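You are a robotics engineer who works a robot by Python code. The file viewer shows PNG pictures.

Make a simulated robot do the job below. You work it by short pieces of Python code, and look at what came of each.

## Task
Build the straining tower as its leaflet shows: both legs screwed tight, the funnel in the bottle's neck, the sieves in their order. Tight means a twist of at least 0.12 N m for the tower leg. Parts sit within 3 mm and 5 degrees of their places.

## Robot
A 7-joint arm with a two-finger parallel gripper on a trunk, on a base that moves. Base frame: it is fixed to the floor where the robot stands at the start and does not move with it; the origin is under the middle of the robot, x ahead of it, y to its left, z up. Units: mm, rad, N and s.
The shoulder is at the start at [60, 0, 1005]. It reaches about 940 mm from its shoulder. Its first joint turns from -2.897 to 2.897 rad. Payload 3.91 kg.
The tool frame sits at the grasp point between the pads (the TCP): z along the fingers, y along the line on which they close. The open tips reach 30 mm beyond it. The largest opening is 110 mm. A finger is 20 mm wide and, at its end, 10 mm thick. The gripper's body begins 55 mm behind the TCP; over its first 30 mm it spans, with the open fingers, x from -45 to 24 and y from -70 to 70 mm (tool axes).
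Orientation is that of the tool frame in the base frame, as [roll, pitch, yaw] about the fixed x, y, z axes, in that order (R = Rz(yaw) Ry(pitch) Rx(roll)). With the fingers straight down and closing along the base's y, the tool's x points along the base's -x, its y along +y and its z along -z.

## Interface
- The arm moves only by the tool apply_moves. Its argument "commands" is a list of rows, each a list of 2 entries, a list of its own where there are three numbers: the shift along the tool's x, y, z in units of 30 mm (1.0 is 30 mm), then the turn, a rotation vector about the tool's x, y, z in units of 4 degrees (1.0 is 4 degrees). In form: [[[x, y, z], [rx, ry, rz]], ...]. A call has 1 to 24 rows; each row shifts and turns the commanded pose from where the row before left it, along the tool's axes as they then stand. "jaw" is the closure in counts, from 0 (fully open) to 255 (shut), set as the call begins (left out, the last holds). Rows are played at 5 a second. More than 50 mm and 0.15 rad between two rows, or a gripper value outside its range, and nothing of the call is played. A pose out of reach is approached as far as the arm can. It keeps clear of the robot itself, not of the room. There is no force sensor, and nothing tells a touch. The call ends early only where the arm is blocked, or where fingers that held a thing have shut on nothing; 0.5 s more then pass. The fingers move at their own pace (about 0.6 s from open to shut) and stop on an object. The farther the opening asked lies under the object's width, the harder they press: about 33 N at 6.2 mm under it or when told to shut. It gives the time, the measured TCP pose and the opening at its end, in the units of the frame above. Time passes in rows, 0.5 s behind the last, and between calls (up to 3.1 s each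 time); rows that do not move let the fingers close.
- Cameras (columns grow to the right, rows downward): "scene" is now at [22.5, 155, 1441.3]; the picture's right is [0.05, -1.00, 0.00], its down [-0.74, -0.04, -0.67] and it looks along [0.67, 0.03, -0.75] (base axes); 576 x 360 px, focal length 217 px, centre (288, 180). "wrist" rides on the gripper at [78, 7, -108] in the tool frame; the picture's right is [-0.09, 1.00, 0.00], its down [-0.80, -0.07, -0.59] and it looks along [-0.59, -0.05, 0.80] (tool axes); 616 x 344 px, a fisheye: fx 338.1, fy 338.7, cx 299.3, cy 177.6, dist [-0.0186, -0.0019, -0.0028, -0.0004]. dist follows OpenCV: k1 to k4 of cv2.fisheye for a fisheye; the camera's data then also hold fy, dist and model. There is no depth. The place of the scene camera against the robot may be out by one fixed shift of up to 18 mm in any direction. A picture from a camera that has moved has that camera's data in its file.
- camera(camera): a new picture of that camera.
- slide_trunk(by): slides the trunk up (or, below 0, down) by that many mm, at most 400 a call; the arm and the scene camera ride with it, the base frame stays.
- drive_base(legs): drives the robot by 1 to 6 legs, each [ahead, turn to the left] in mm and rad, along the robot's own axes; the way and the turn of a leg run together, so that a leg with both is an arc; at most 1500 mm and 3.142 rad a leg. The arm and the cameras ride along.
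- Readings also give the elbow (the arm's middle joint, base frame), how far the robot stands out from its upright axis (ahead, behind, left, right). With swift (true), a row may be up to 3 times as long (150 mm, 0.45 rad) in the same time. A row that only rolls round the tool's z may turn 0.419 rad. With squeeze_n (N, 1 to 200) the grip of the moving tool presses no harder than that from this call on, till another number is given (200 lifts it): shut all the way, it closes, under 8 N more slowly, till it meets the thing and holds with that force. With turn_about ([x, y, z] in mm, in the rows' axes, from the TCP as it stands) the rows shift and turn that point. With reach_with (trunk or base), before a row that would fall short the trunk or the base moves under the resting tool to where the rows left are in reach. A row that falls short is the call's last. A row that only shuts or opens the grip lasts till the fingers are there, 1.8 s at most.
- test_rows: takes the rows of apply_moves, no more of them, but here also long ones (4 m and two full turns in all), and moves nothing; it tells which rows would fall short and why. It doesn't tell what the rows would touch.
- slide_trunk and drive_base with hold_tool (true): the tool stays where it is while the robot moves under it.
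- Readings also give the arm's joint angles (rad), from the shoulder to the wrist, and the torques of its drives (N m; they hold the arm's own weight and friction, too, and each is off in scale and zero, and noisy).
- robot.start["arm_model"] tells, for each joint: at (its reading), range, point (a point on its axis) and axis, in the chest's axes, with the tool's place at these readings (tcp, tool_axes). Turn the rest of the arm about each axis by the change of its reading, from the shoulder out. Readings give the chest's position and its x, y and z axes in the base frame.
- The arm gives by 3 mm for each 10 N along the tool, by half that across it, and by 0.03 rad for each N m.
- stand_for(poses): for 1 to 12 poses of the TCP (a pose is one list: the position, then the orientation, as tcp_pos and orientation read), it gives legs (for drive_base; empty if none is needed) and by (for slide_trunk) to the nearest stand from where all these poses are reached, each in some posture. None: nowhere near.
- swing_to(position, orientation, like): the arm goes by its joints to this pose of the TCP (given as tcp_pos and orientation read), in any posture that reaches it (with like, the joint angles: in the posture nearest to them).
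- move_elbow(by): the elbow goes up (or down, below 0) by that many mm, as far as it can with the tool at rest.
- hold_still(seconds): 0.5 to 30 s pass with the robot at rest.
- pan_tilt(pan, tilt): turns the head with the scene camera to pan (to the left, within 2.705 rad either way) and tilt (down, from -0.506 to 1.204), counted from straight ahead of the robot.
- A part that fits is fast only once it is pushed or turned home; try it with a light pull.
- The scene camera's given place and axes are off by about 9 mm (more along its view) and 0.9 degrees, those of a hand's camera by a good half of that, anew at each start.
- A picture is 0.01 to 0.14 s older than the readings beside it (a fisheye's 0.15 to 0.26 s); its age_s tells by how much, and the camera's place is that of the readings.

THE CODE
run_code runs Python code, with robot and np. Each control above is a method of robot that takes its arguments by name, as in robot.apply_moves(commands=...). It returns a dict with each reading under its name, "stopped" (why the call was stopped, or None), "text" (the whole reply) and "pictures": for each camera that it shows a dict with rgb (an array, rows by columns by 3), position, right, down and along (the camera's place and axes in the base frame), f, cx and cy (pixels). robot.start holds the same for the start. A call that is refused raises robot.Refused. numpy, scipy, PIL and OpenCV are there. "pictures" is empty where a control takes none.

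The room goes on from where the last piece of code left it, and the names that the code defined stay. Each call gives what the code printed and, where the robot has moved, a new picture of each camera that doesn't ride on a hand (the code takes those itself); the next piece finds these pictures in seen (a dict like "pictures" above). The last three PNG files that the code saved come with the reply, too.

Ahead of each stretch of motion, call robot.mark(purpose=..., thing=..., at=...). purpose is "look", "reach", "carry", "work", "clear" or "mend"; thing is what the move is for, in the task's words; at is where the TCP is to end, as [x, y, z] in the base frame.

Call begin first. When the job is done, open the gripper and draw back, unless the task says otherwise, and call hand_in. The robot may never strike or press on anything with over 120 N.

Request:
begin()

```text
The code runs in /workdir/runs/start0.
t: 0.0
tcp_pos: [318.4, 261.3, 1039.5]
orientation: [3.141, 0.0, 3.14]
width: 110.1
joint angles: [-0.34, 0.017, 0.452, 2.066, -0.009, 1.059, 0.798]
joint torques: [0.15, -7.97, -0.01, -7.4, -0.04, -0.03, 0.04]
elbow: [91.9, 26.9, 1383.2]
trunk travel left (down, up): [-450.0, 160.0]
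robot x, y, heading: [-0.0, 0.5, -0.002]
stands out: [376.0, 250.0, 331.0, 258.0]
chest position: [-0.4, 0.3, 1005.3]
chest axes: [[1.0, 0.0, 0.0], [0.0, 1.0, -0.0001], [0.0, 0.0001, 1.0]]
head pan, tilt: [0.049, 0.841]
at 0 s; pictures: scene
```

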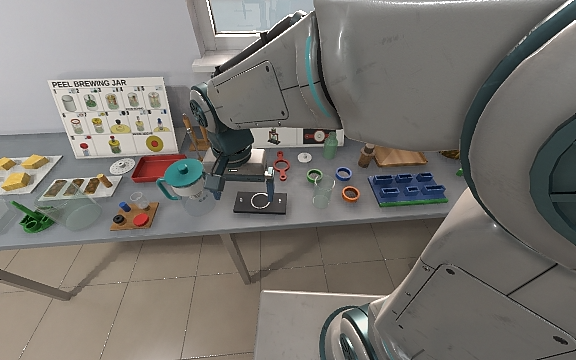

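```python
from PIL import Image
import cv2, json
s=robot.start
for k,v in s.items():
    if k!='pictures': print(k, v)
print([m for m in dir(robot) if not m.startswith('_')])
def save(p,name,scale=2,box=None):
    im=Image.fromarray(p['rgb'])
    if box: im=im.crop(box)
    im=im.resize((int(im.width*scale),int(im.height*scale)),Image.LANCZOS); im.save(name)
sc=robot.camera(camera='scene'); w=robot.camera(camera='wrist')
print(sc.keys())
P={}
P['s0']=sc['pictures']['scene'];P['w0']=w['pictures']['wrist']
for k in P: print({a:b for a,b in P[k].items() if a!='rgb'})
save(P['s0'],'a.png',3); save(P['w0'],'b.png',2.5)
```

```text
stopped None
text t: 0.0
tcp_pos: [318.4, 261.3, 1039.5]
orientation: [3.141, 0.0, 3.14]
width: 110.1
joint angles: [-0.34, 0.017, 0.452, 2.066, -0.009, 1.059, 0.798]
joint torques: [0.15, -7.97, -0.01, -7.4, -0.04, -0.03, 0.04]
elbow: [91.9, 26.9, 1383.2]
trunk travel left (down, up): [-450.0, 160.0]
robot x, y, heading: [-0.0, 0.5, -0.002]
stands out: [376.0, 250.0, 331.0, 258.0]
chest position: [-0.4, 0.3, 1005.3]
chest axes: [[1.0, 0.0, 0.0], [0.0, 1.0, -0.0001], [0.0, 0.0001, 1.0]]
head pan, tilt: [0.049, 0.841]
t 0.0
tcp_pos [318.4, 261.3, 1039.5]
orientation [3.141, 0.0, 3.14]
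width 110.1
joint angles [-0.34, 0.017, 0.452, 2.066, -0.009, 1.059, 0.798]
joint torques [0.15, -7.97, -0.01, -7.4, -0.04, -0.03, 0.04]
elbow [91.9, 26.9, 1383.2]
trunk travel left (down, up) [-450.0, 160.0]
robot x, y, heading [-0.0, 0.5, -0.002]
stands out [376.0, 250.0, 331.0, 258.0]
chest position [-0.4, 0.3, 1005.3]
chest axes [[1.0, 0.0, 0.0], [0.0, 1.0, -0.0001], [0.0, 0.0001, 1.0]]
head pan, tilt [0.049, 0.841]
arm_model {'at': [-0.34069, 0.01676, 0.45274, 2.06664, -0.00855, 1.05976, 0.79762], 'range': [[-2.86234, 2.86234], [-1.46608, 2.05949], [-2.56563, 2.56563], [0.03491, 2.56563], [-2.86234, 2.86234], [-2.00713, 2.00713], [-3.00197, 3.00197]], 'point': [[60.0, -0.1, -159.9], [60.0, -0.1, 0.1], [61.8, 0.5, 114.0], [92.5, 28.9, 379.4], [173.9, 111.8, 357.7], [318.9, 260.3, 241.3], [318.9, 260.4, 171.3]], 'axis': [[0.0, 0.0001, -1.0], [-0.3341, 0.9425, 0.0001], [0.0158, 0.0055, 0.9999], [-0.7126, 0.7015, 0.0074], [0.6093, 0.6242, -0.4889], [-0.7156, 0.6985, 0.0001], [0.0001, 0.0002, -1.0]], 'slides': [False, False, False, False, False, False, False], 'tcp': [318.9, 260.4, 36.3], 'tool_axes': [[-1.0, 0.0001, -0.0001], [0.0001, 1.0, 0.0002], [0.0001, 0.0002, -1.0]]}
['Refused', 'start']
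dict_keys(['stopped', 'text', 'taken', 'pictures'])
{'position': array([  22.5,  155. , 1441.3]), 'right': array([ 4.830e-02, -9.988e-01,  1.000e-04]), 'down': array([-0.745 , -0.0361, -0.6661]), 'along': array([ 0.6654,  0.0321, -0.7458]), 'f': 216.6, 'cx': 288.0, 'cy': 180.0, 'age_s': 0.1}
{'position': array([ 242.7,  267.9, 1148.8]), 'right': array([ 8.90e-02,  9.96e-01, -9.00e-04]), 'down': array([ 0.8007, -0.071 ,  0.5948]), 'along': array([ 0.5924, -0.0537, -0.8039]), 'f': 338.1, 'cx': 299.3, 'cy': 177.6, 'fy': 338.7, 'dist': array([-0.0186, -0.0019, -0.0028, -0.0004]), 'model': 'fisheye', 'age_s': 0.224}
at 0 s; pictures: a.png, b.png
```

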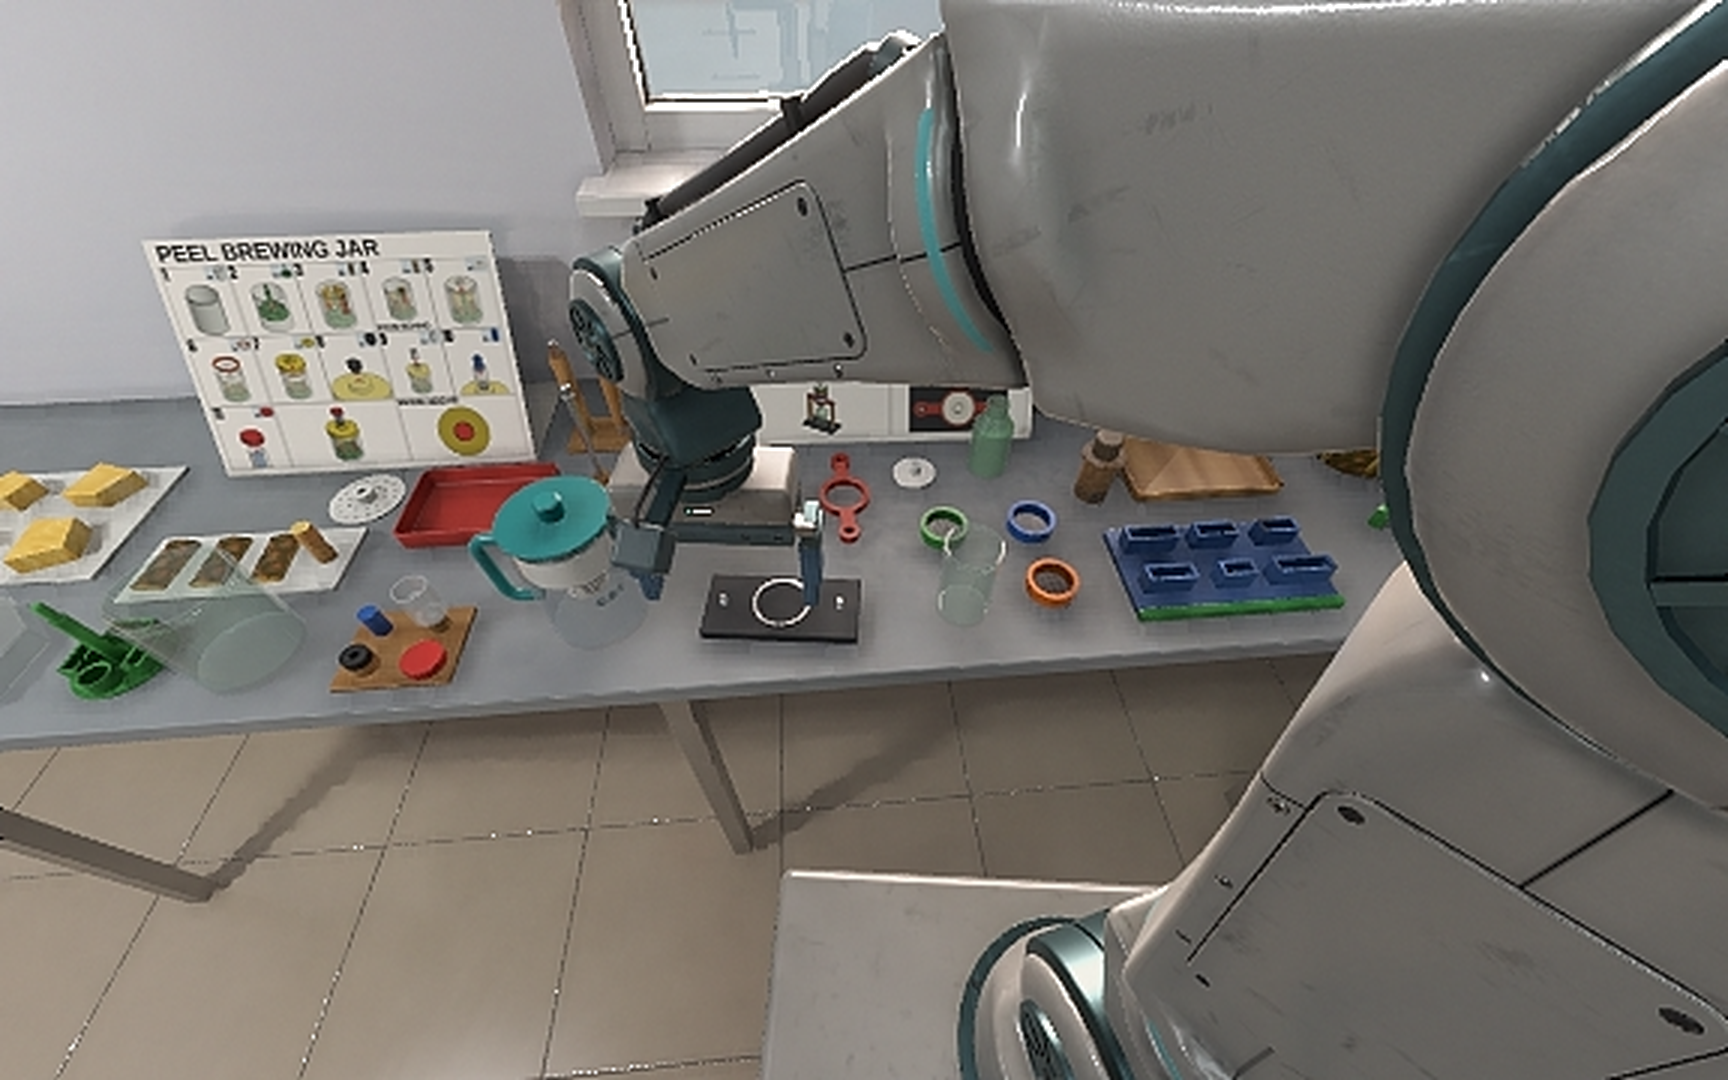

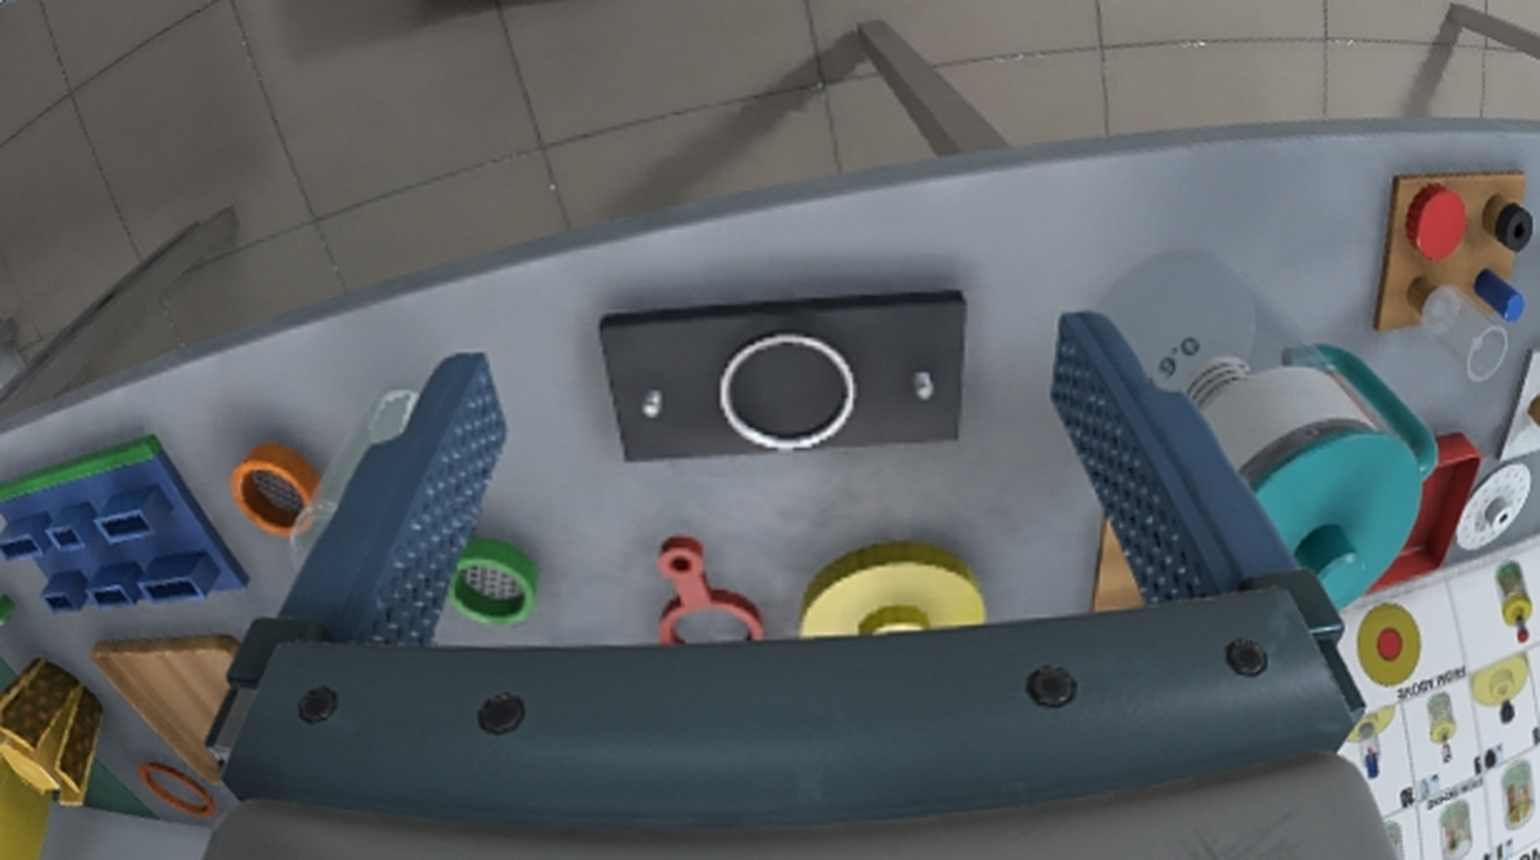

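```python
from scipy.spatial.transform import Rotation as Rot
np.set_printoptions(precision=3,suppress=True,linewidth=160)
def ray(p,u,v):
    if p.get('model')=='fisheye':
        K=np.array([[p['f'],0,p['cx']],[0,p['fy'],p['cy']],[0,0,1.]])
        x,y=cv2.fisheye.undistortPoints(np.array([[[u,v]]],float),K,np.array(p['dist'],float))[0,0]
    else:
        x=(u-p['cx'])/p['f'];y=(v-p['cy'])/p['f']
    d=x*np.array(p['right'])+y*np.array(p['down'])+np.array(p['along'])
    return np.array(p['position'],float),d/np.linalg.norm(d)
def proj(p,X):
    X=np.atleast_2d(np.array(X,float))-p['position']
    c=np.stack([X@p['right'],X@p['down'],X@p['along']],1)
    if p.get('model')=='fisheye':
        r=np.hypot(c[:,0],c[:,1])+1e-12;th=np.arctan2(r,c[:,2]);k=p['dist']
        td=th*(1+k[0]*th**2+k[1]*th**4+k[2]*th**6+k[3]*th**8)
        return np.stack([p['f']*td*c[:,0]/r+p['cx'],p['fy']*td*c[:,1]/r+p['cy']],1)
    return np.stack([p['f']*c[:,0]/c[:,2]+p['cx'],p['f']*c[:,1]/c[:,2]+p['cy']],1)
def onz(p,u,v,z):
    o,d=ray(p,u,v);return o+d*(z-o[2])/d[2]
def tri(obs):
    A=np.zeros((3,3));b=np.zeros(3);R=[ray(*o) for o in obs]
    for o,d in R:
        M=np.eye(3)-np.outer(d,d);A+=M;b+=M@o
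    X=np.linalg.solve(A,b)
    return X,[round(float(np.linalg.norm(np.cross(X-o,d))),1) for o,d in R]
def px(u,v,s,box=(0,0)): return (box[0]+u/s-0.5,box[1]+v/s-0.5)
for a,b in [((723,600),(924,385)),((839,602),(652,403)),((712,574),(958,438)),((860,577),(625,461)),((422,657),(1437,222)),((331,690),(1524,173)),((943,522),(490,588)),((1052,577),(270,492))]:
    print(tri([(P['s0'],*px(*a,3)),(P['w0'],*px(*b,2.5))]))
save(P['s0'],'a.png',8,(170,100,390,230))
```

```text
(array([359.213, 299.523, 975.201]), [3.1, 3.1])
(array([442.424, 206.88 , 856.51 ]), [8.4, 8.4])
(array([ 332.272,  293.182, 1039.922]), [6.6, 6.6])
(array([488.11 , 185.706, 840.037]), [11.2, 11.2])
(array([408.121, 705.427, 753.62 ]), [12.5, 12.5])
(array([364.298, 797.   , 748.171]), [10.1, 10.1])
(array([597.125,  81.12 , 818.415]), [14.9, 14.9])
(array([516.318, -46.769, 813.997]), [14.2, 14.2])
at 0 s; pictures: a.png
```

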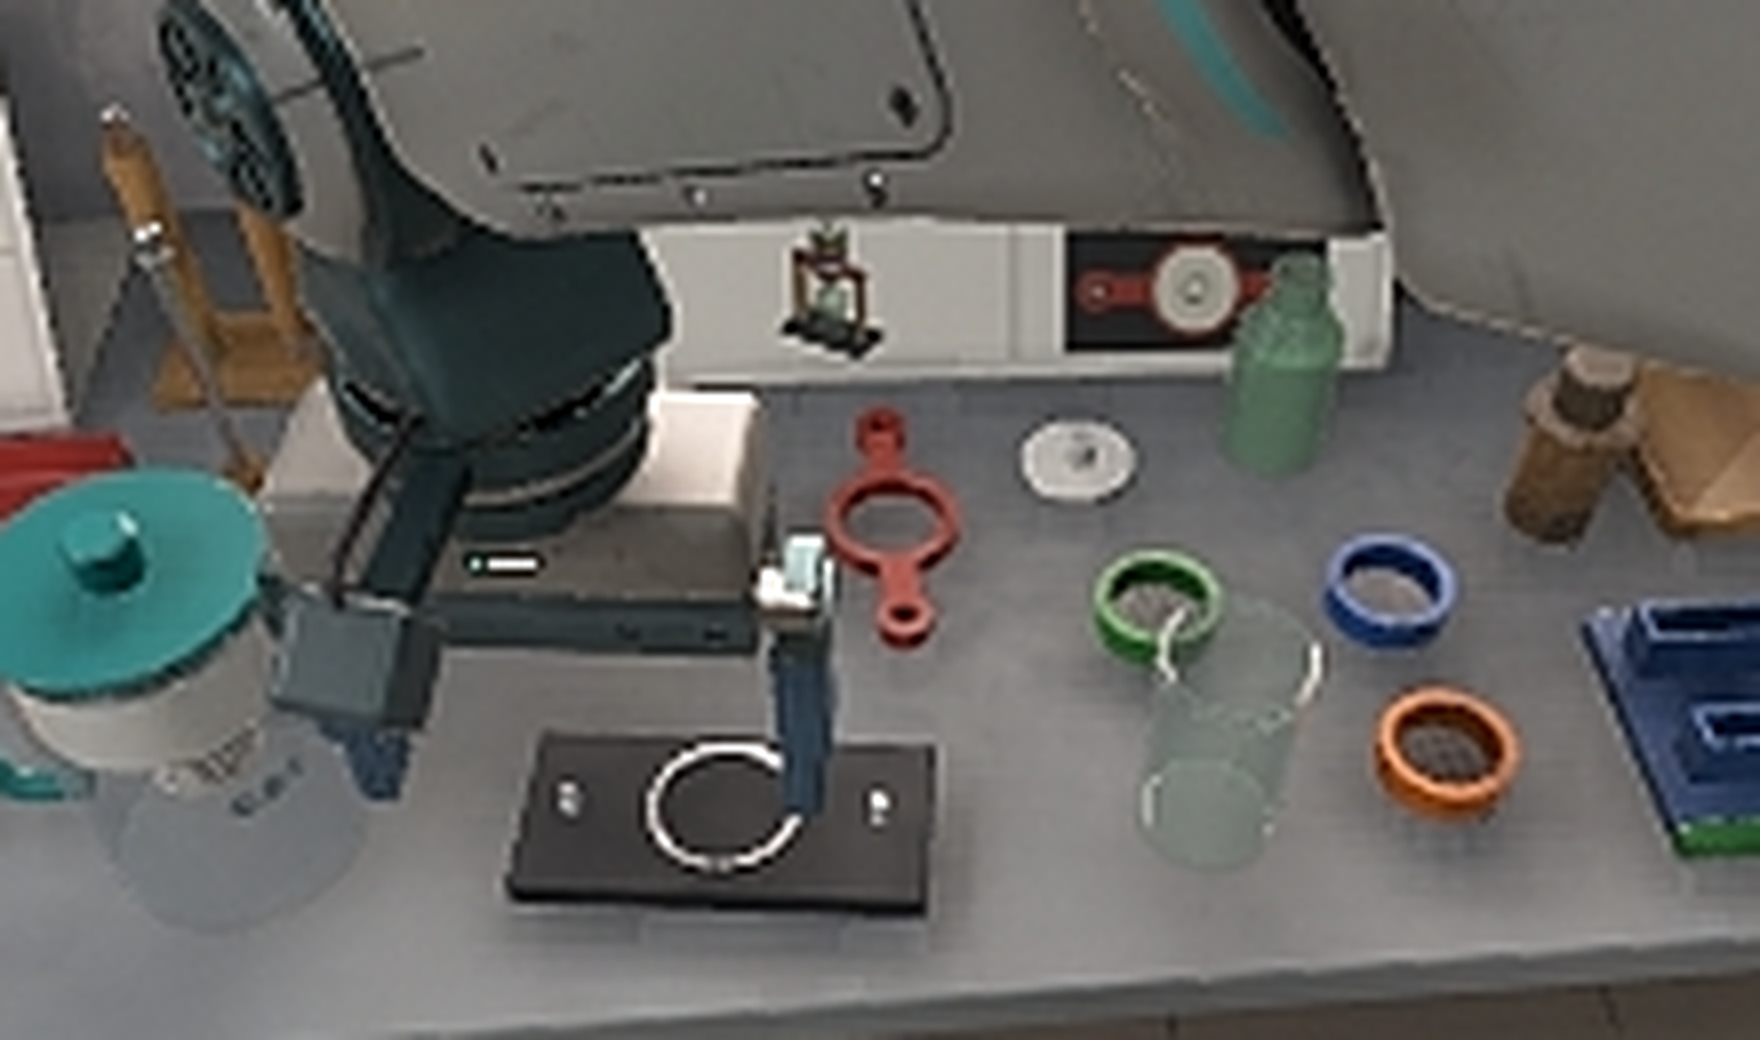

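```python
for z in [740,760,780,800,820,840]:
    a=[onz(P['s0'],*px(*q,3),z) for q in [(723,600),(839,602),(712,574),(860,577),(331,690),(1052,577)]]
    b=[onz(P['w0'],*px(*q,2.5),z) for q in [(924,385),(652,403),(958,438),(625,461),(1524,173),(270,492)]]
    n=np.linalg.norm
    print(z,n(a[0]-a[1]),n(b[0]-b[1]),n(a[2]-a[3]),n(b[2]-b[3]),n(a[4]-a[5]),n(b[4]-b[5]),a[0],b[0])
for nm,q in dict(leafR=(1030,438),leafM=(770,445),bottle=(990,468),lid=(913,472),green=(943,528),blue=(1030,526),orange=(1052,588),glass=(963,605),bridge=(845,497),brown=(1090,492),rack=(600,445),pitch=(595,615),edge1=(700,685),edge2=(1300,640),peelL=(228,475),peelR=(532,460)).items():
    print(nm,onz(P['s0'],*px(*q,3),780))
```

```text
740 155.4869665512624 158.73854876529575 205.09949239715974 204.66215927662304 916.2294806009222 920.8093848871797 [534.023 370.741 740.   ] [509.626 345.393 740.   ]
760 151.05271682785553 150.97247495094658 199.25036955680153 194.64933348031082 890.1000215790792 875.7600020649107 [519.436 364.588 760.   ] [496.567 341.602 760.   ]
780 146.61846710444868 143.20640113659746 193.40124671644335 184.63650768399856 863.9705625572363 830.7106192426415 [504.848 358.436 780.   ] [483.508 337.811 780.   ]
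800 142.18421738104175 135.44032732224838 187.5521238760852 174.62368188768622 837.8411035353934 785.6612364203726 [490.26  352.283 800.   ] [470.449 334.019 800.   ]
820 137.74996765763487 127.67425350789928 181.70300103572703 164.61085609137393 811.7116445135504 740.6118535981035 [475.672 346.131 820.   ] [457.39  330.228 820.   ]
840 133.315717934228 119.90817969355015 175.85387819536885 154.59803029506168 785.5821854917074 695.5624707758343 [461.084 339.978 840.   ] [444.331 326.437 840.   ]
leafR [845.706 -67.268 780.   ]
leafM [808.563 343.356 780.   ]
bottle [771.079   1.931 780.   ]
lid [756.409 118.677 780.   ]
green [642.863  77.053 780.   ]
blue [652.553 -44.227 780.   ]
orange [544.205 -59.325 780.   ]
glass [511.694  56.08  780.   ]
bridge [697.692 217.412 780.   ]
brown [ 725.49  -140.174  780.   ]
rack [795.614 610.462 780.   ]
pitch [474.293 512.391 780.   ]
edge1 [384.338 361.269 780.   ]
edge2 [ 479.219 -345.825  780.   ]
peelL [ 699.926 1146.065  780.   ]
peelR [755.435 703.412 780.   ]
at 0 s; pictures: none, as the robot has not moved
```

```python
from scipy.spatial.transform import Slerp
def Rz(a): return Rot.from_euler('z',a,degrees=True).as_matrix()
def Ry(a): return Rot.from_euler('y',a,degrees=True).as_matrix()
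def Rx(a): return Rot.from_euler('x',a,degrees=True).as_matrix()
R0=np.diag([-1.,1,-1])
def ori(yaw=0,pitch=0,roll=0): return Rz(yaw)@Ry(-pitch)@Rz(roll)@R0
def pose(r): return np.array(r['tcp_pos'],float),Rot.from_euler('xyz',r['orientation']).as_matrix()
class S: pass
S.p,S.R=pose(robot.start); S.last=robot.start; S.log=[]
def rows_from(poses,p=None,R=None):
    p=S.p if p is None else p;R=S.R if R is None else R;rows=[]
    for q,Q in poses:
        rows.append([(R.T@(q-p)/30).tolist(),(np.degrees(Rot.from_matrix(R.T@Q).as_rotvec())/4).tolist()]);p,R=q,Q
    return rows
def plan(wps,v=40,w=0.13,blend=40,ease=True,nmax=None):
    # rounded path through waypoints, sampled into rows
    pts=[(S.p,S.R)]+[(np.array(a,float),b) for a,b in wps]
    L=[max(np.linalg.norm(b[0]-a[0])/v,Rot.from_matrix(a[1].T@b[1]).magnitude()/w,1e-6) for a,b in zip(pts,pts[1:])]
    T=np.r_[0,np.cumsum(L)];sl=Slerp(T,Rot.from_matrix([a[1] for a in pts]));PP=np.array([a[0] for a in pts])
    def lin(t): return np.array([np.interp(t,T,PP[:,i]) for i in range(3)])
    def at(t):
        for i in range(1,len(T)-1):
            h=min(blend/v,L[i-1]/2,L[i]/2)
            if abs(t-T[i])<h:
                u=(t-T[i]+h)/(2*h);return (1-u)**2*lin(T[i]-h)+2*u*(1-u)*PP[i]+u*u*lin(T[i]+h)
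        return lin(t)
    n=max(1,int(np.ceil(T[-1]+(1.4 if ease else 0))))
    sp=np.ones(n)
    if ease and n>=4: sp[[0,-1]]=0.45;sp[[1,-2]]=0.85
    ts=np.minimum(np.cumsum(sp)/sp.sum()*T[-1],T[-1])
    return [(at(t),sl(t).as_matrix()) for t in ts]
def show(r):
    p,R=pose(r)
    print('t',r['t'],'tcp',p,'err',p-S.p,'roterr',np.degrees(Rot.from_matrix(R@S.R.T).as_rotvec()),'w',r['width'],'stop',r['stopped']);print('  q',r['joint angles'],'tq',r['joint torques'],'elbow',r['elbow'],'chest',r['chest position'])
def play(poses,quiet=False,**kw):
    for i in range(0,len(poses),24):
        ch=poses[i:i+24]
        r=robot.apply_moves(commands=rows_from(ch),**kw)
        S.p,S.R=ch[-1];S.last=r;S.log.append((S.p,S.R,{k:v for k,v in r.items() if k!='pictures'}))
        if r['stopped']:
            print('STOPPED',r['text']);break
    if not quiet: show(r)
    return r
def go(wps,v=40,w=0.13,blend=40,ease=True,**kw): return play(plan(wps,v,w,blend,ease),**kw)
def test(wps,p=None,R=None):
    r=robot.test_rows(commands=rows_from([(np.array(a,float),b) for a,b in wps],p,R));print(r['text'])
def snap(name,cam='wrist'):
    p=robot.camera(camera=cam)['pictures'][cam];p['tcp']=pose(S.last);p['width']=S.last['width'];P[name]=p;return p
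def view(p,target,f=900,size=(1400,900),up=(0,0,1)):
    a=np.array(target,float)-p['position'];a/=np.linalg.norm(a);r=np.cross(a,up);r/=np.linalg.norm(r);d=np.cross(a,r)
    W,H=size;u,v=np.meshgrid(np.arange(W),np.arange(H))
    D=a+((u.ravel()-W/2)/f)[:,None]*r+((v.ravel()-H/2)/f)[:,None]*d
    m=proj(p,p['position']+D*100).astype(np.float32).reshape(H,W,2)
    return dict(rgb=cv2.remap(p['rgb'],m[...,0],m[...,1],cv2.INTER_CUBIC),position=p['position'],right=r,down=d,along=a,f=f,cx=W/2,cy=H/2)
tg=[([600,160,1030],ori(7,48,5))]
test(tg)
robot.mark(purpose='look',thing='straining tower leaflet',at=tg[0][0])
r=go(tg);print(r['pictures'].keys())
snap('w1');snap('s1','scene')
Image.fromarray(P['w1']['rgb'][::-1,::-1]).resize((1848,1032),Image.LANCZOS).save('a.png');save(P['s1'],'b.png',3)
```

```text
every row is in reach
t 2.4 tcp [ 600.9  160.2 1032. ] err [0.9 0.2 2. ] roterr [ 0.143 -0.108  0.204] w 110.1 stop None
  q [-0.41, 0.229, -0.073, 2.047, -1.304, 0.148, 1.372] tq [-0.27, -13.66, -0.57, -7.3, -0.2, -0.05, 0.09] elbow [174.5, 45.3, 1362.4] chest [-0.4, 0.2, 1005.3]
dict_keys([])
at 2 s; pictures: scene, a.png, b.png
```

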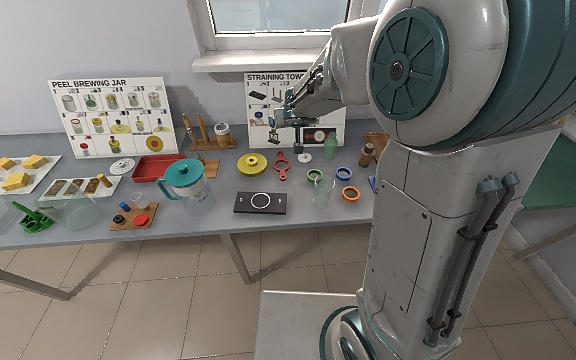

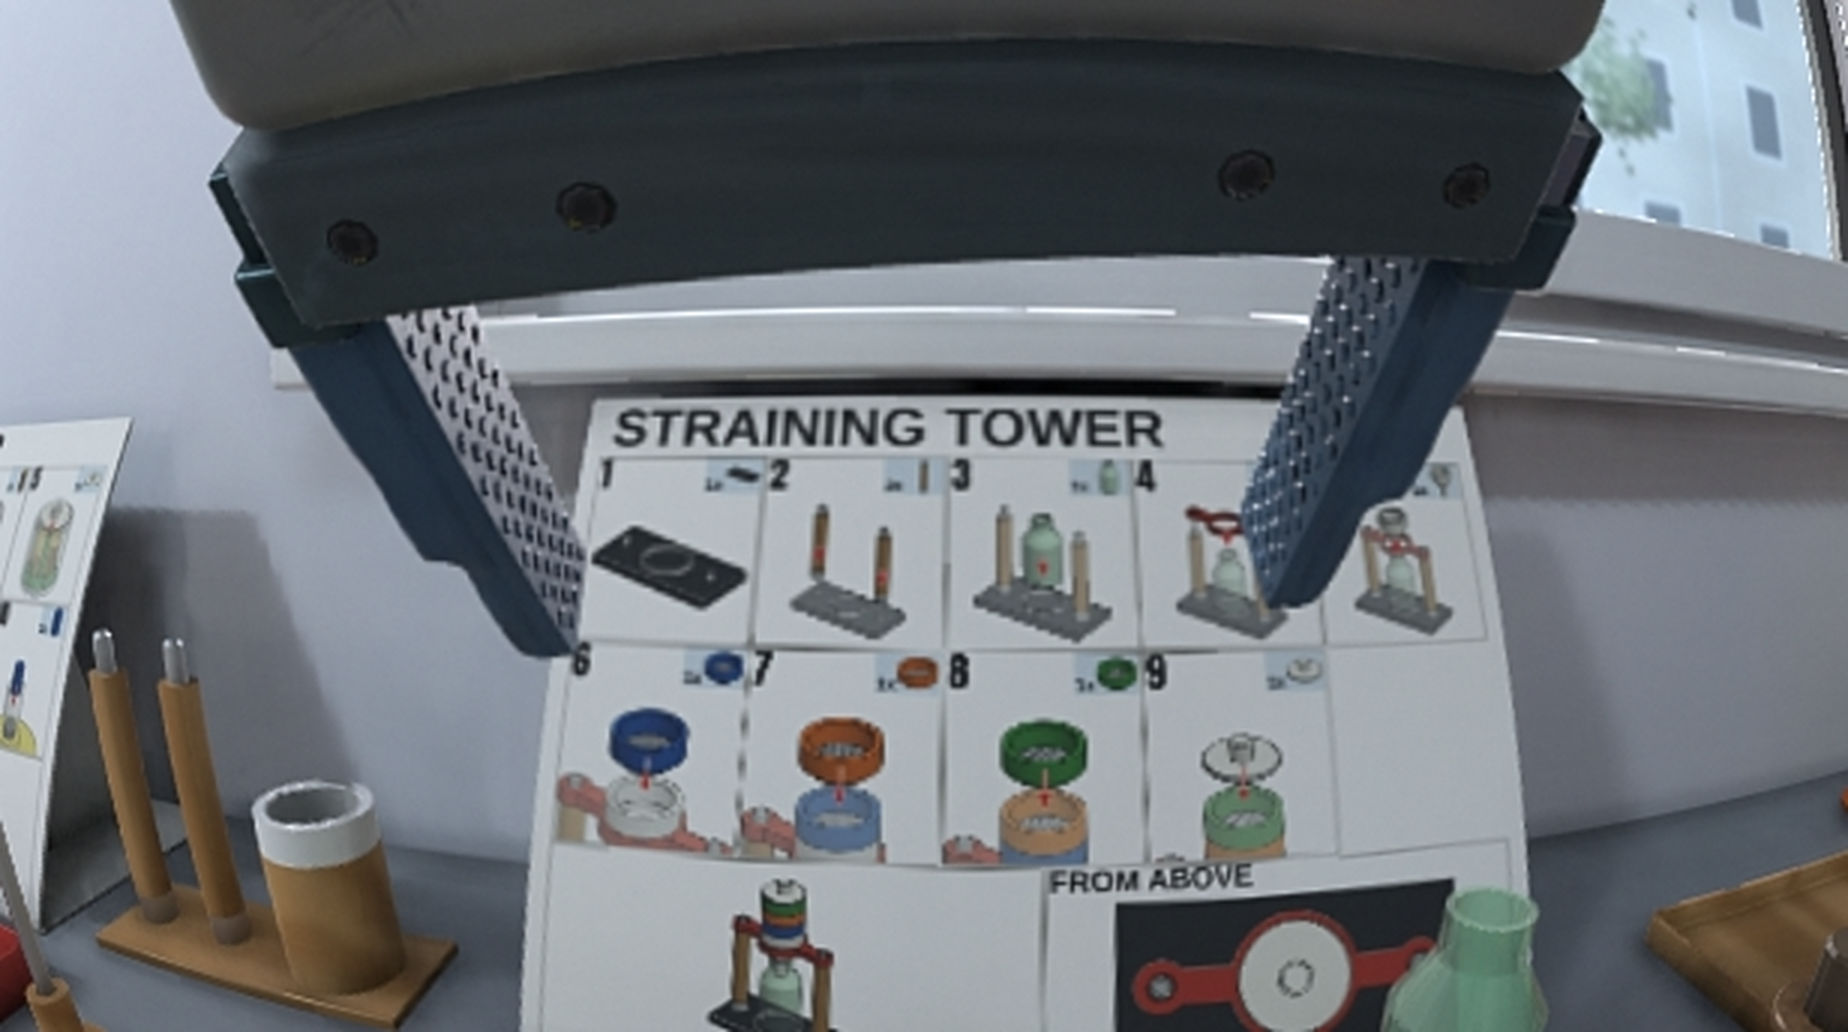

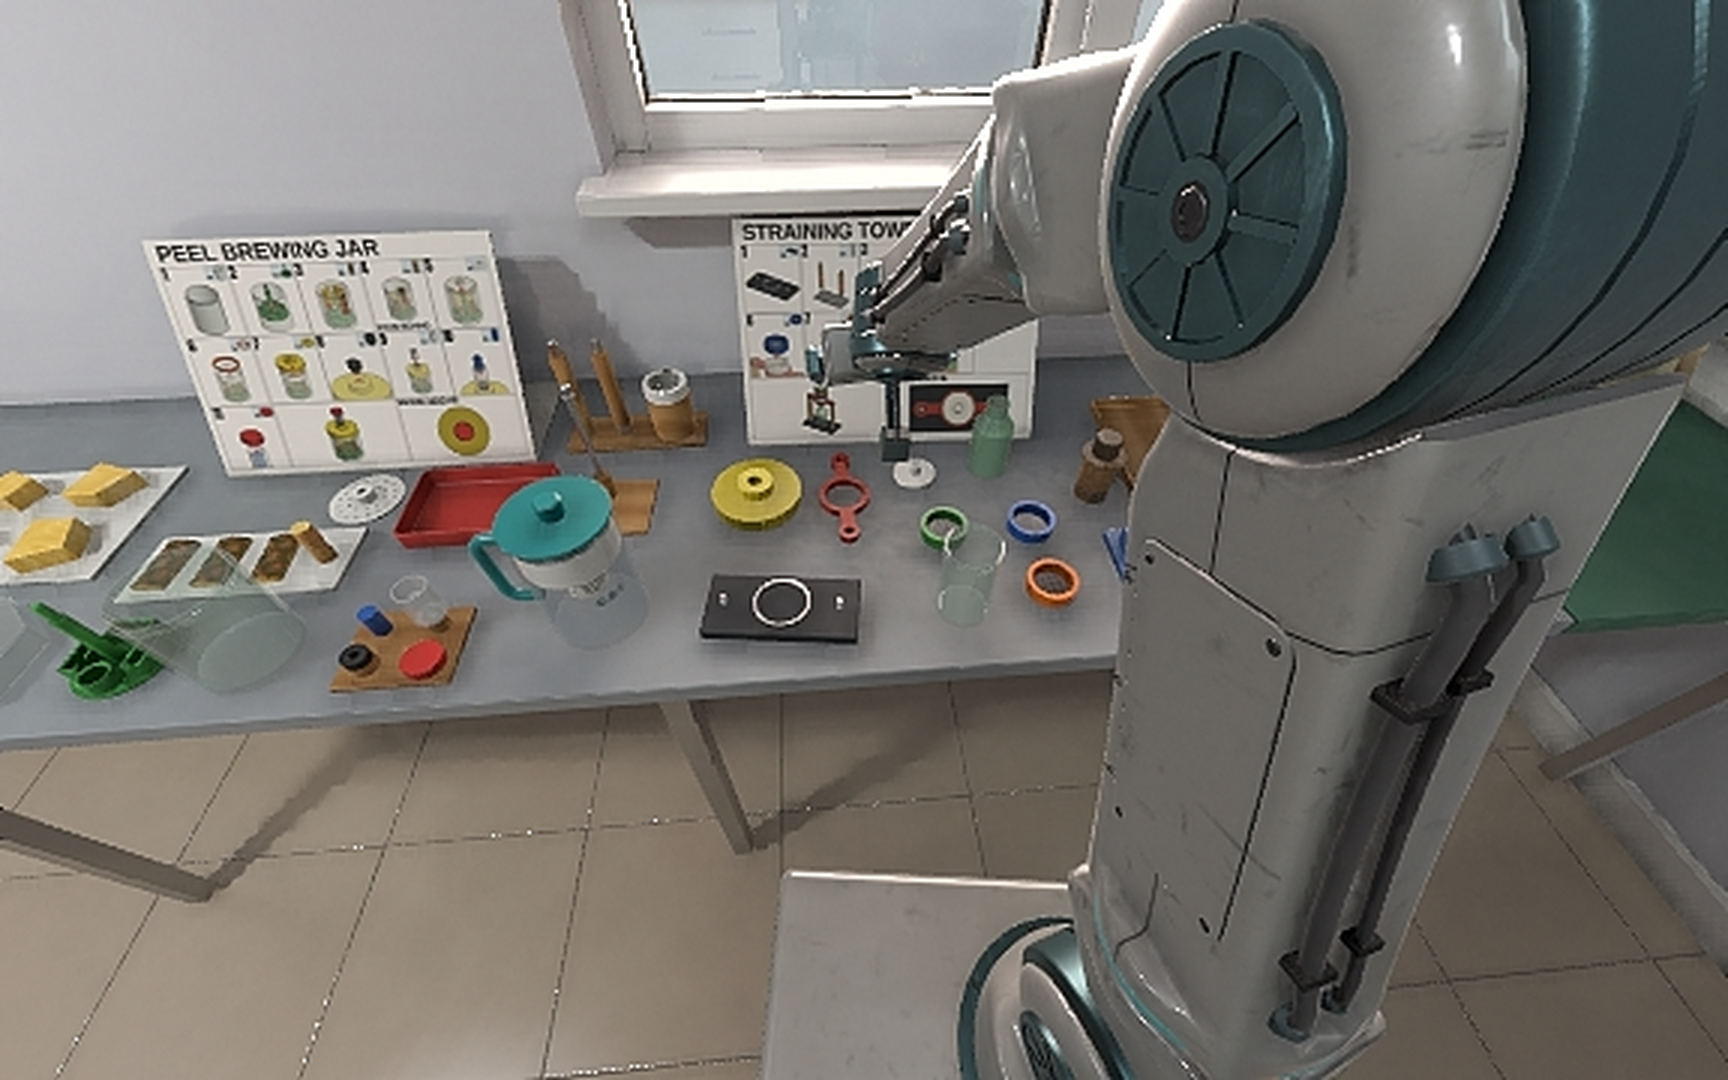

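```python
def snap(name,cam='wrist',n=3):
    ps=[robot.camera(camera=cam)['pictures'][cam] for i in range(n)]
    p=dict(ps[-1]);p['rgb']=np.mean([q['rgb'] for q in ps],0).round().astype(np.uint8)
    p['tcp']=pose(S.last);p['width']=S.last['width'];P[name]=p;return p
snap('w1');snap('s1','scene')
fl=dict(rgb=P['w1']['rgb'][::-1,::-1])
save(fl,'a.png',9,(185,145,385,290));save(fl,'b.png',9,(320,145,520,290));save(fl,'c.png',6,(0,190,310,344))
print({a:b for a,b in P['w1'].items() if a!='rgb'})
```

```text
{'position': array([ 470. ,  143.4, 1046. ]), 'right': array([-0.125,  0.992,  0.003]), 'down': array([0.095, 0.009, 0.995]), 'along': array([ 0.988,  0.125, -0.096]), 'f': 338.1, 'cx': 299.3, 'cy': 177.6, 'fy': 338.7, 'dist': array([-0.019, -0.002, -0.003, -0.   ]), 'model': 'fisheye', 'age_s': 0.237, 'tcp': (array([ 600.9,  160.2, 1032. ]), array([[-0.649, -0.183,  0.739],
       [-0.168,  0.981,  0.095],
       [-0.742, -0.063, -0.668]])), 'width': 110.1}
at 2 s; pictures: a.png, b.png, c.png
```

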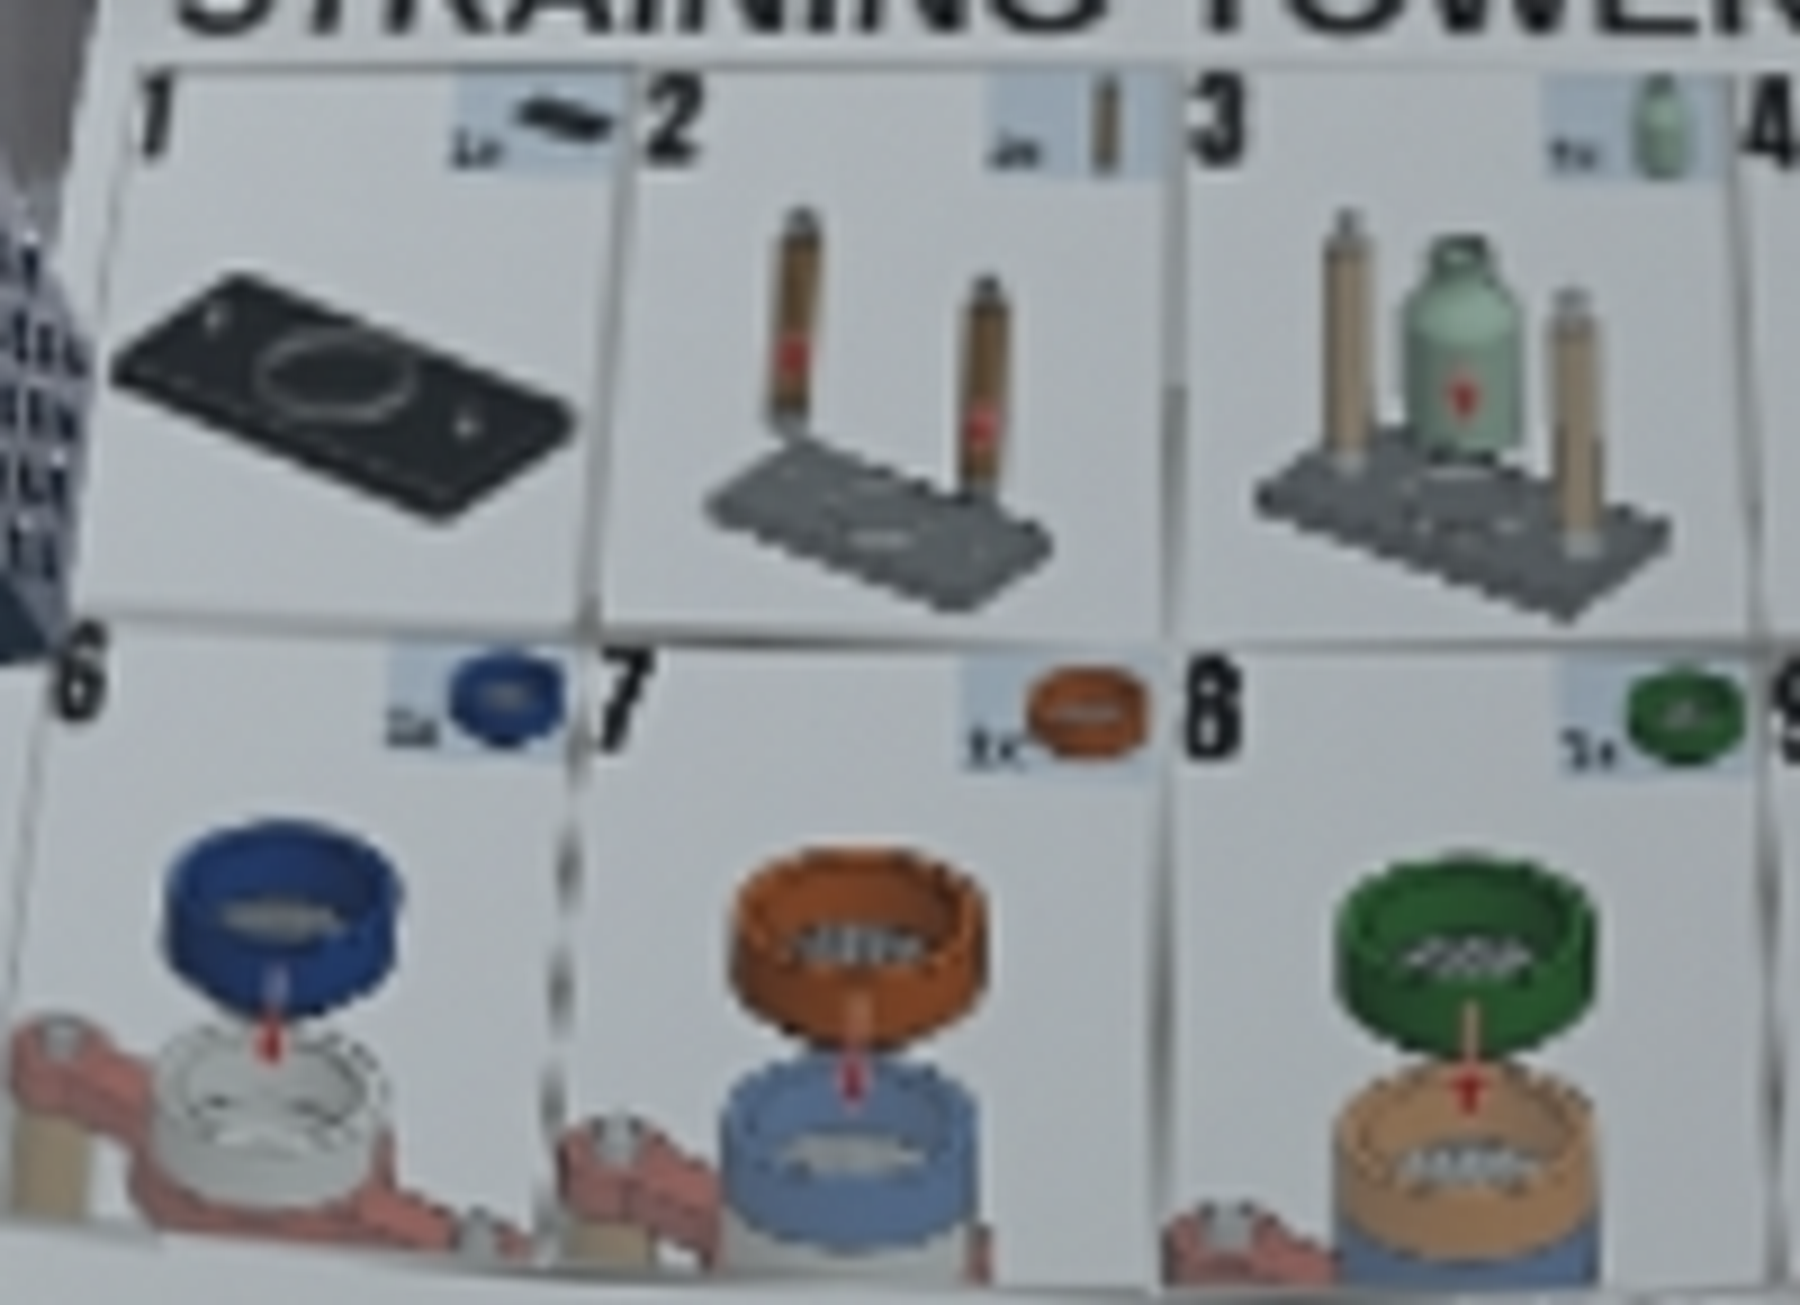

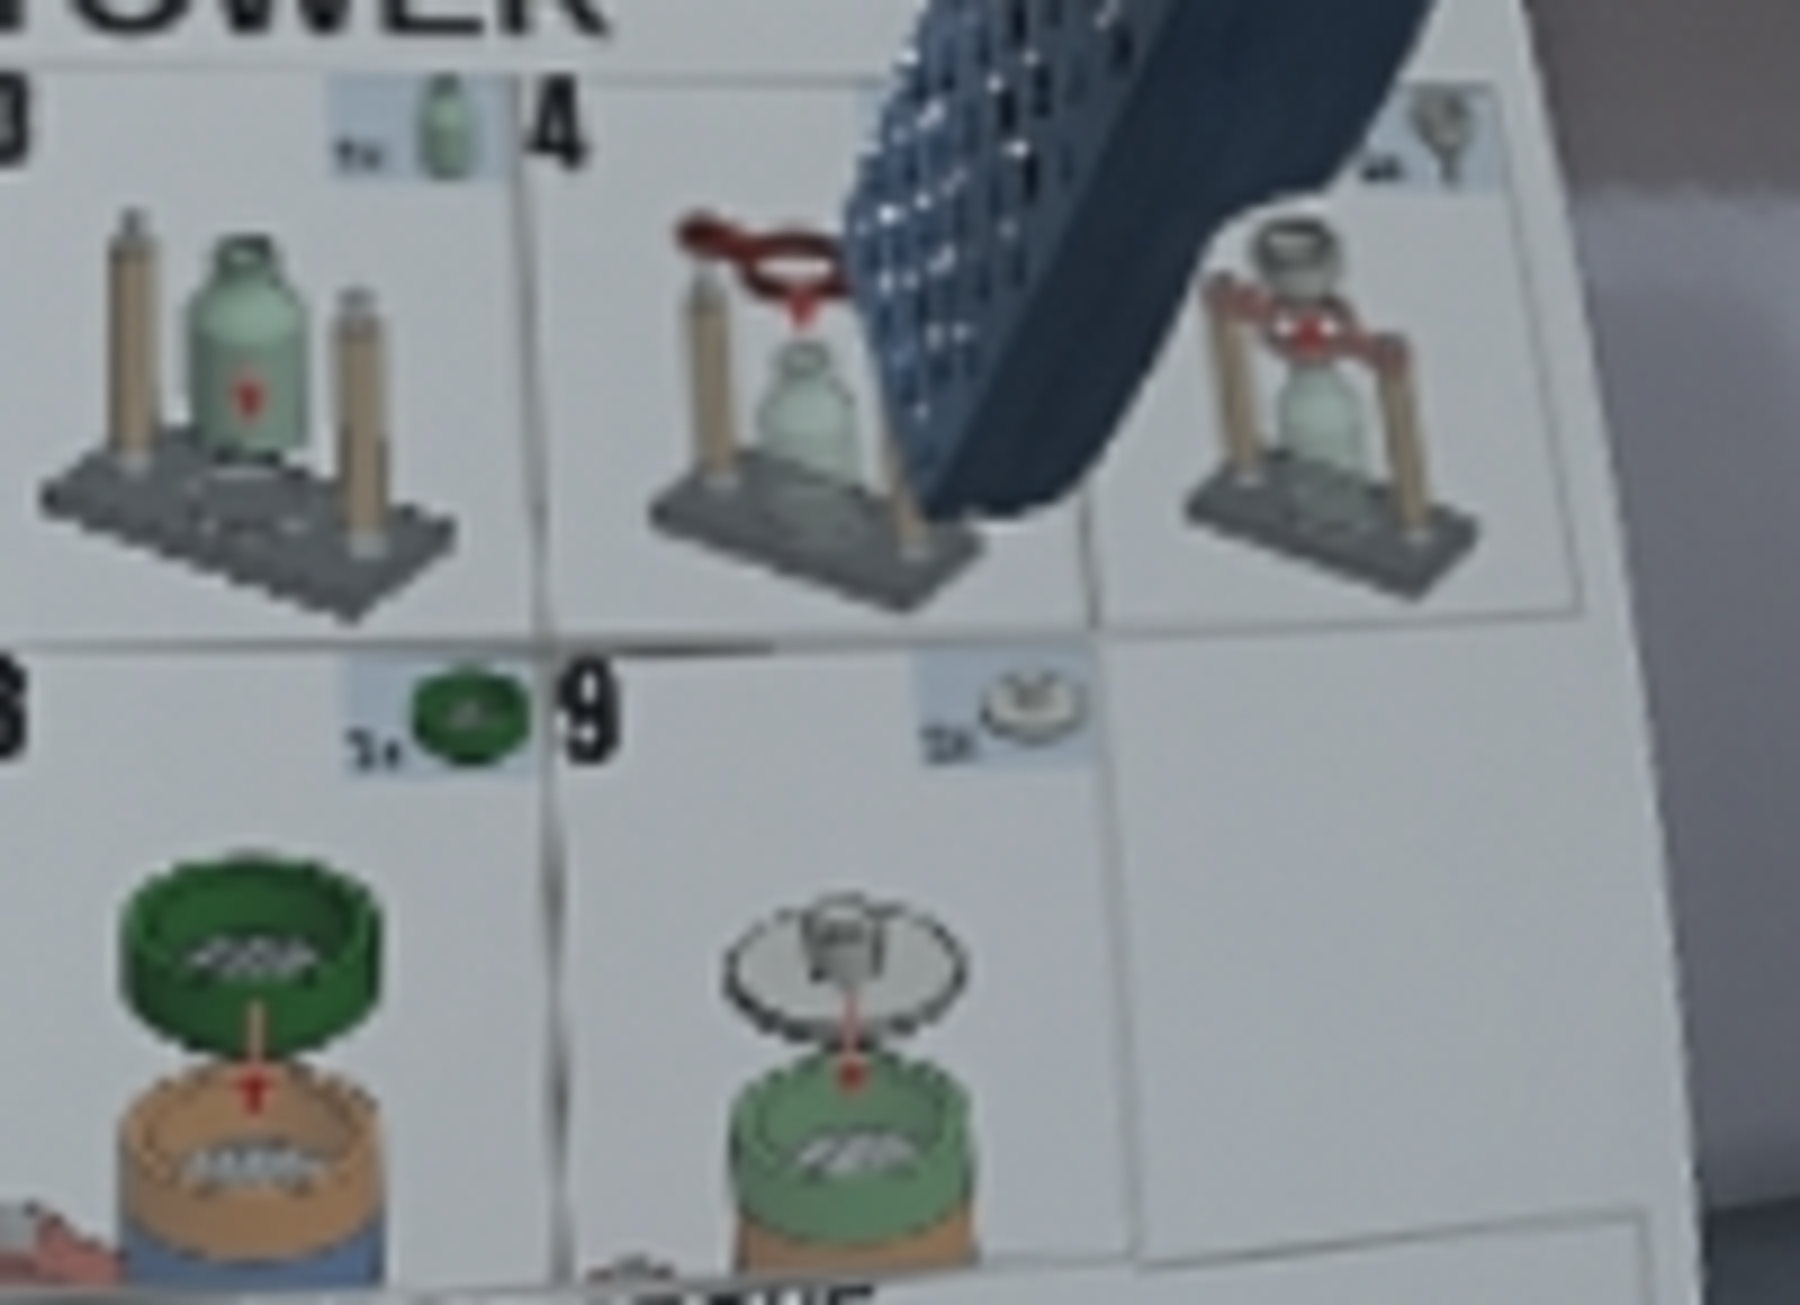

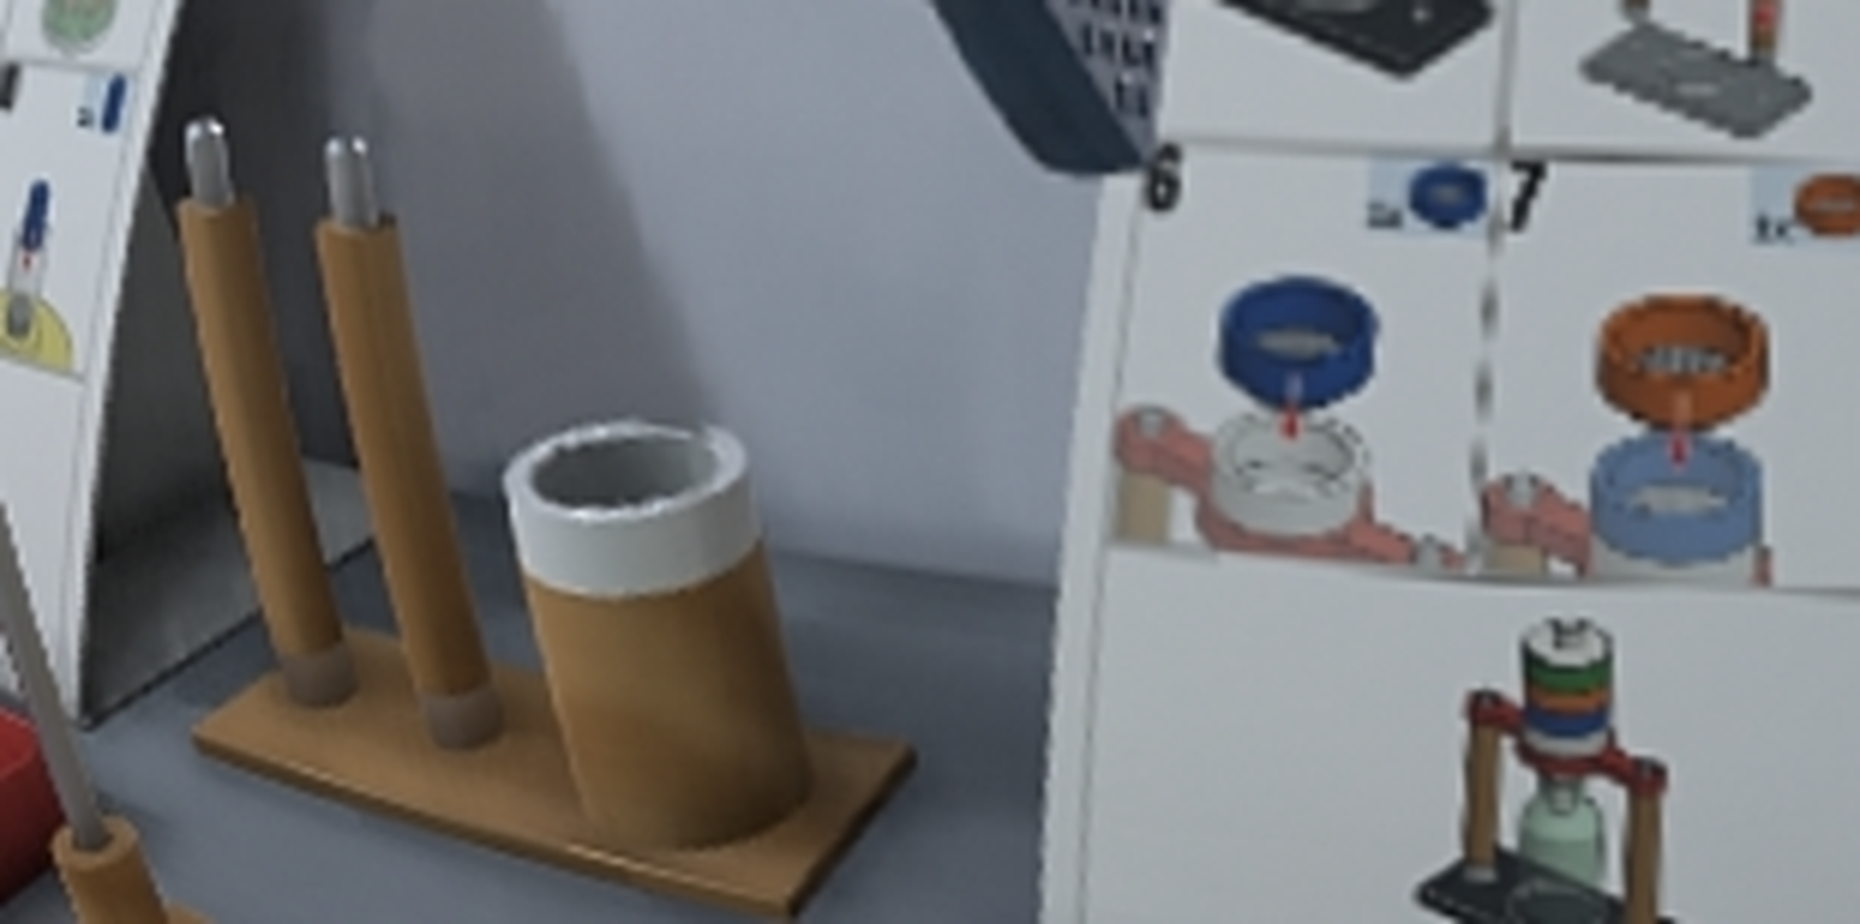

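```python
def camT(p):
    t,R=p['tcp'];C=np.stack([p['right'],p['down'],p['along']],1)
    return R.T@(p['position']-t),R.T@C
P['w0']['tcp']=pose(robot.start)
for k in ['w0','w1']: print(camT(P[k]))
def fpx(u,v,s,box=(0,0)):
    a,b=px(u,v,s,box);return 615-a,343-b
save(P['s1'],'a.png',12,(175,105,295,185))
B=(0,190)
for nm,a,b in [('leg1top',(552,343),(205,122)),('leg2top',(595,343),(347,143)),('funnel',(666,382),(627,468)),('rackFR',(706,443),(790,912)),('rackFL',(568,451),(195,742)),('leafL',(733,219),None)]:
    q=fpx(*b,6,B) if b else fpx(595,398,3)
    print(nm,tri([(P['s1'],*px(*a,3)),(P['w1'],*q)]))
print(onz(P['w1'],*fpx(790,912,6,B),745),onz(P['w1'],*fpx(322,690,6,B),751),onz(P['w1'],*fpx(464,730,6,B),751))
print('bottle',tri([(P['s1'],*px(998,402,3)),(P['w1'],*fpx(1492,908,3))]))
```

```text
(array([  75.71 ,    6.544, -109.296]), array([[-0.087, -0.801, -0.592],
       [ 0.996, -0.069, -0.053],
       [ 0.001, -0.595,  0.804]]))
(array([  77.392,    6.549, -107.614]), array([[-0.088, -0.802, -0.591],
       [ 0.996, -0.071, -0.052],
       [-0.001, -0.593,  0.805]]))
leg1top (array([795.873, 627.734, 948.344]), [9.4, 9.4])
leg2top (array([805.98 , 572.081, 945.071]), [8.5, 8.5])
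funnel (array([820.287, 492.897, 870.782]), [11.0, 11.0])
rackFR (array([783.642, 437.988, 783.379]), [13.5, 13.5])
rackFL (array([750.307, 641.337, 787.029]), [13.6, 13.6])
leafL (array([ 971.225,  394.989, 1053.23 ]), [6.0, 6.0])
[806.39  467.066 745.   ] [818.897 675.979 751.   ] [827.842 612.371 751.   ]
bottle (array([762.058,   4.036, 893.417]), [12.3, 12.3])
at 2 s; pictures: a.png
```

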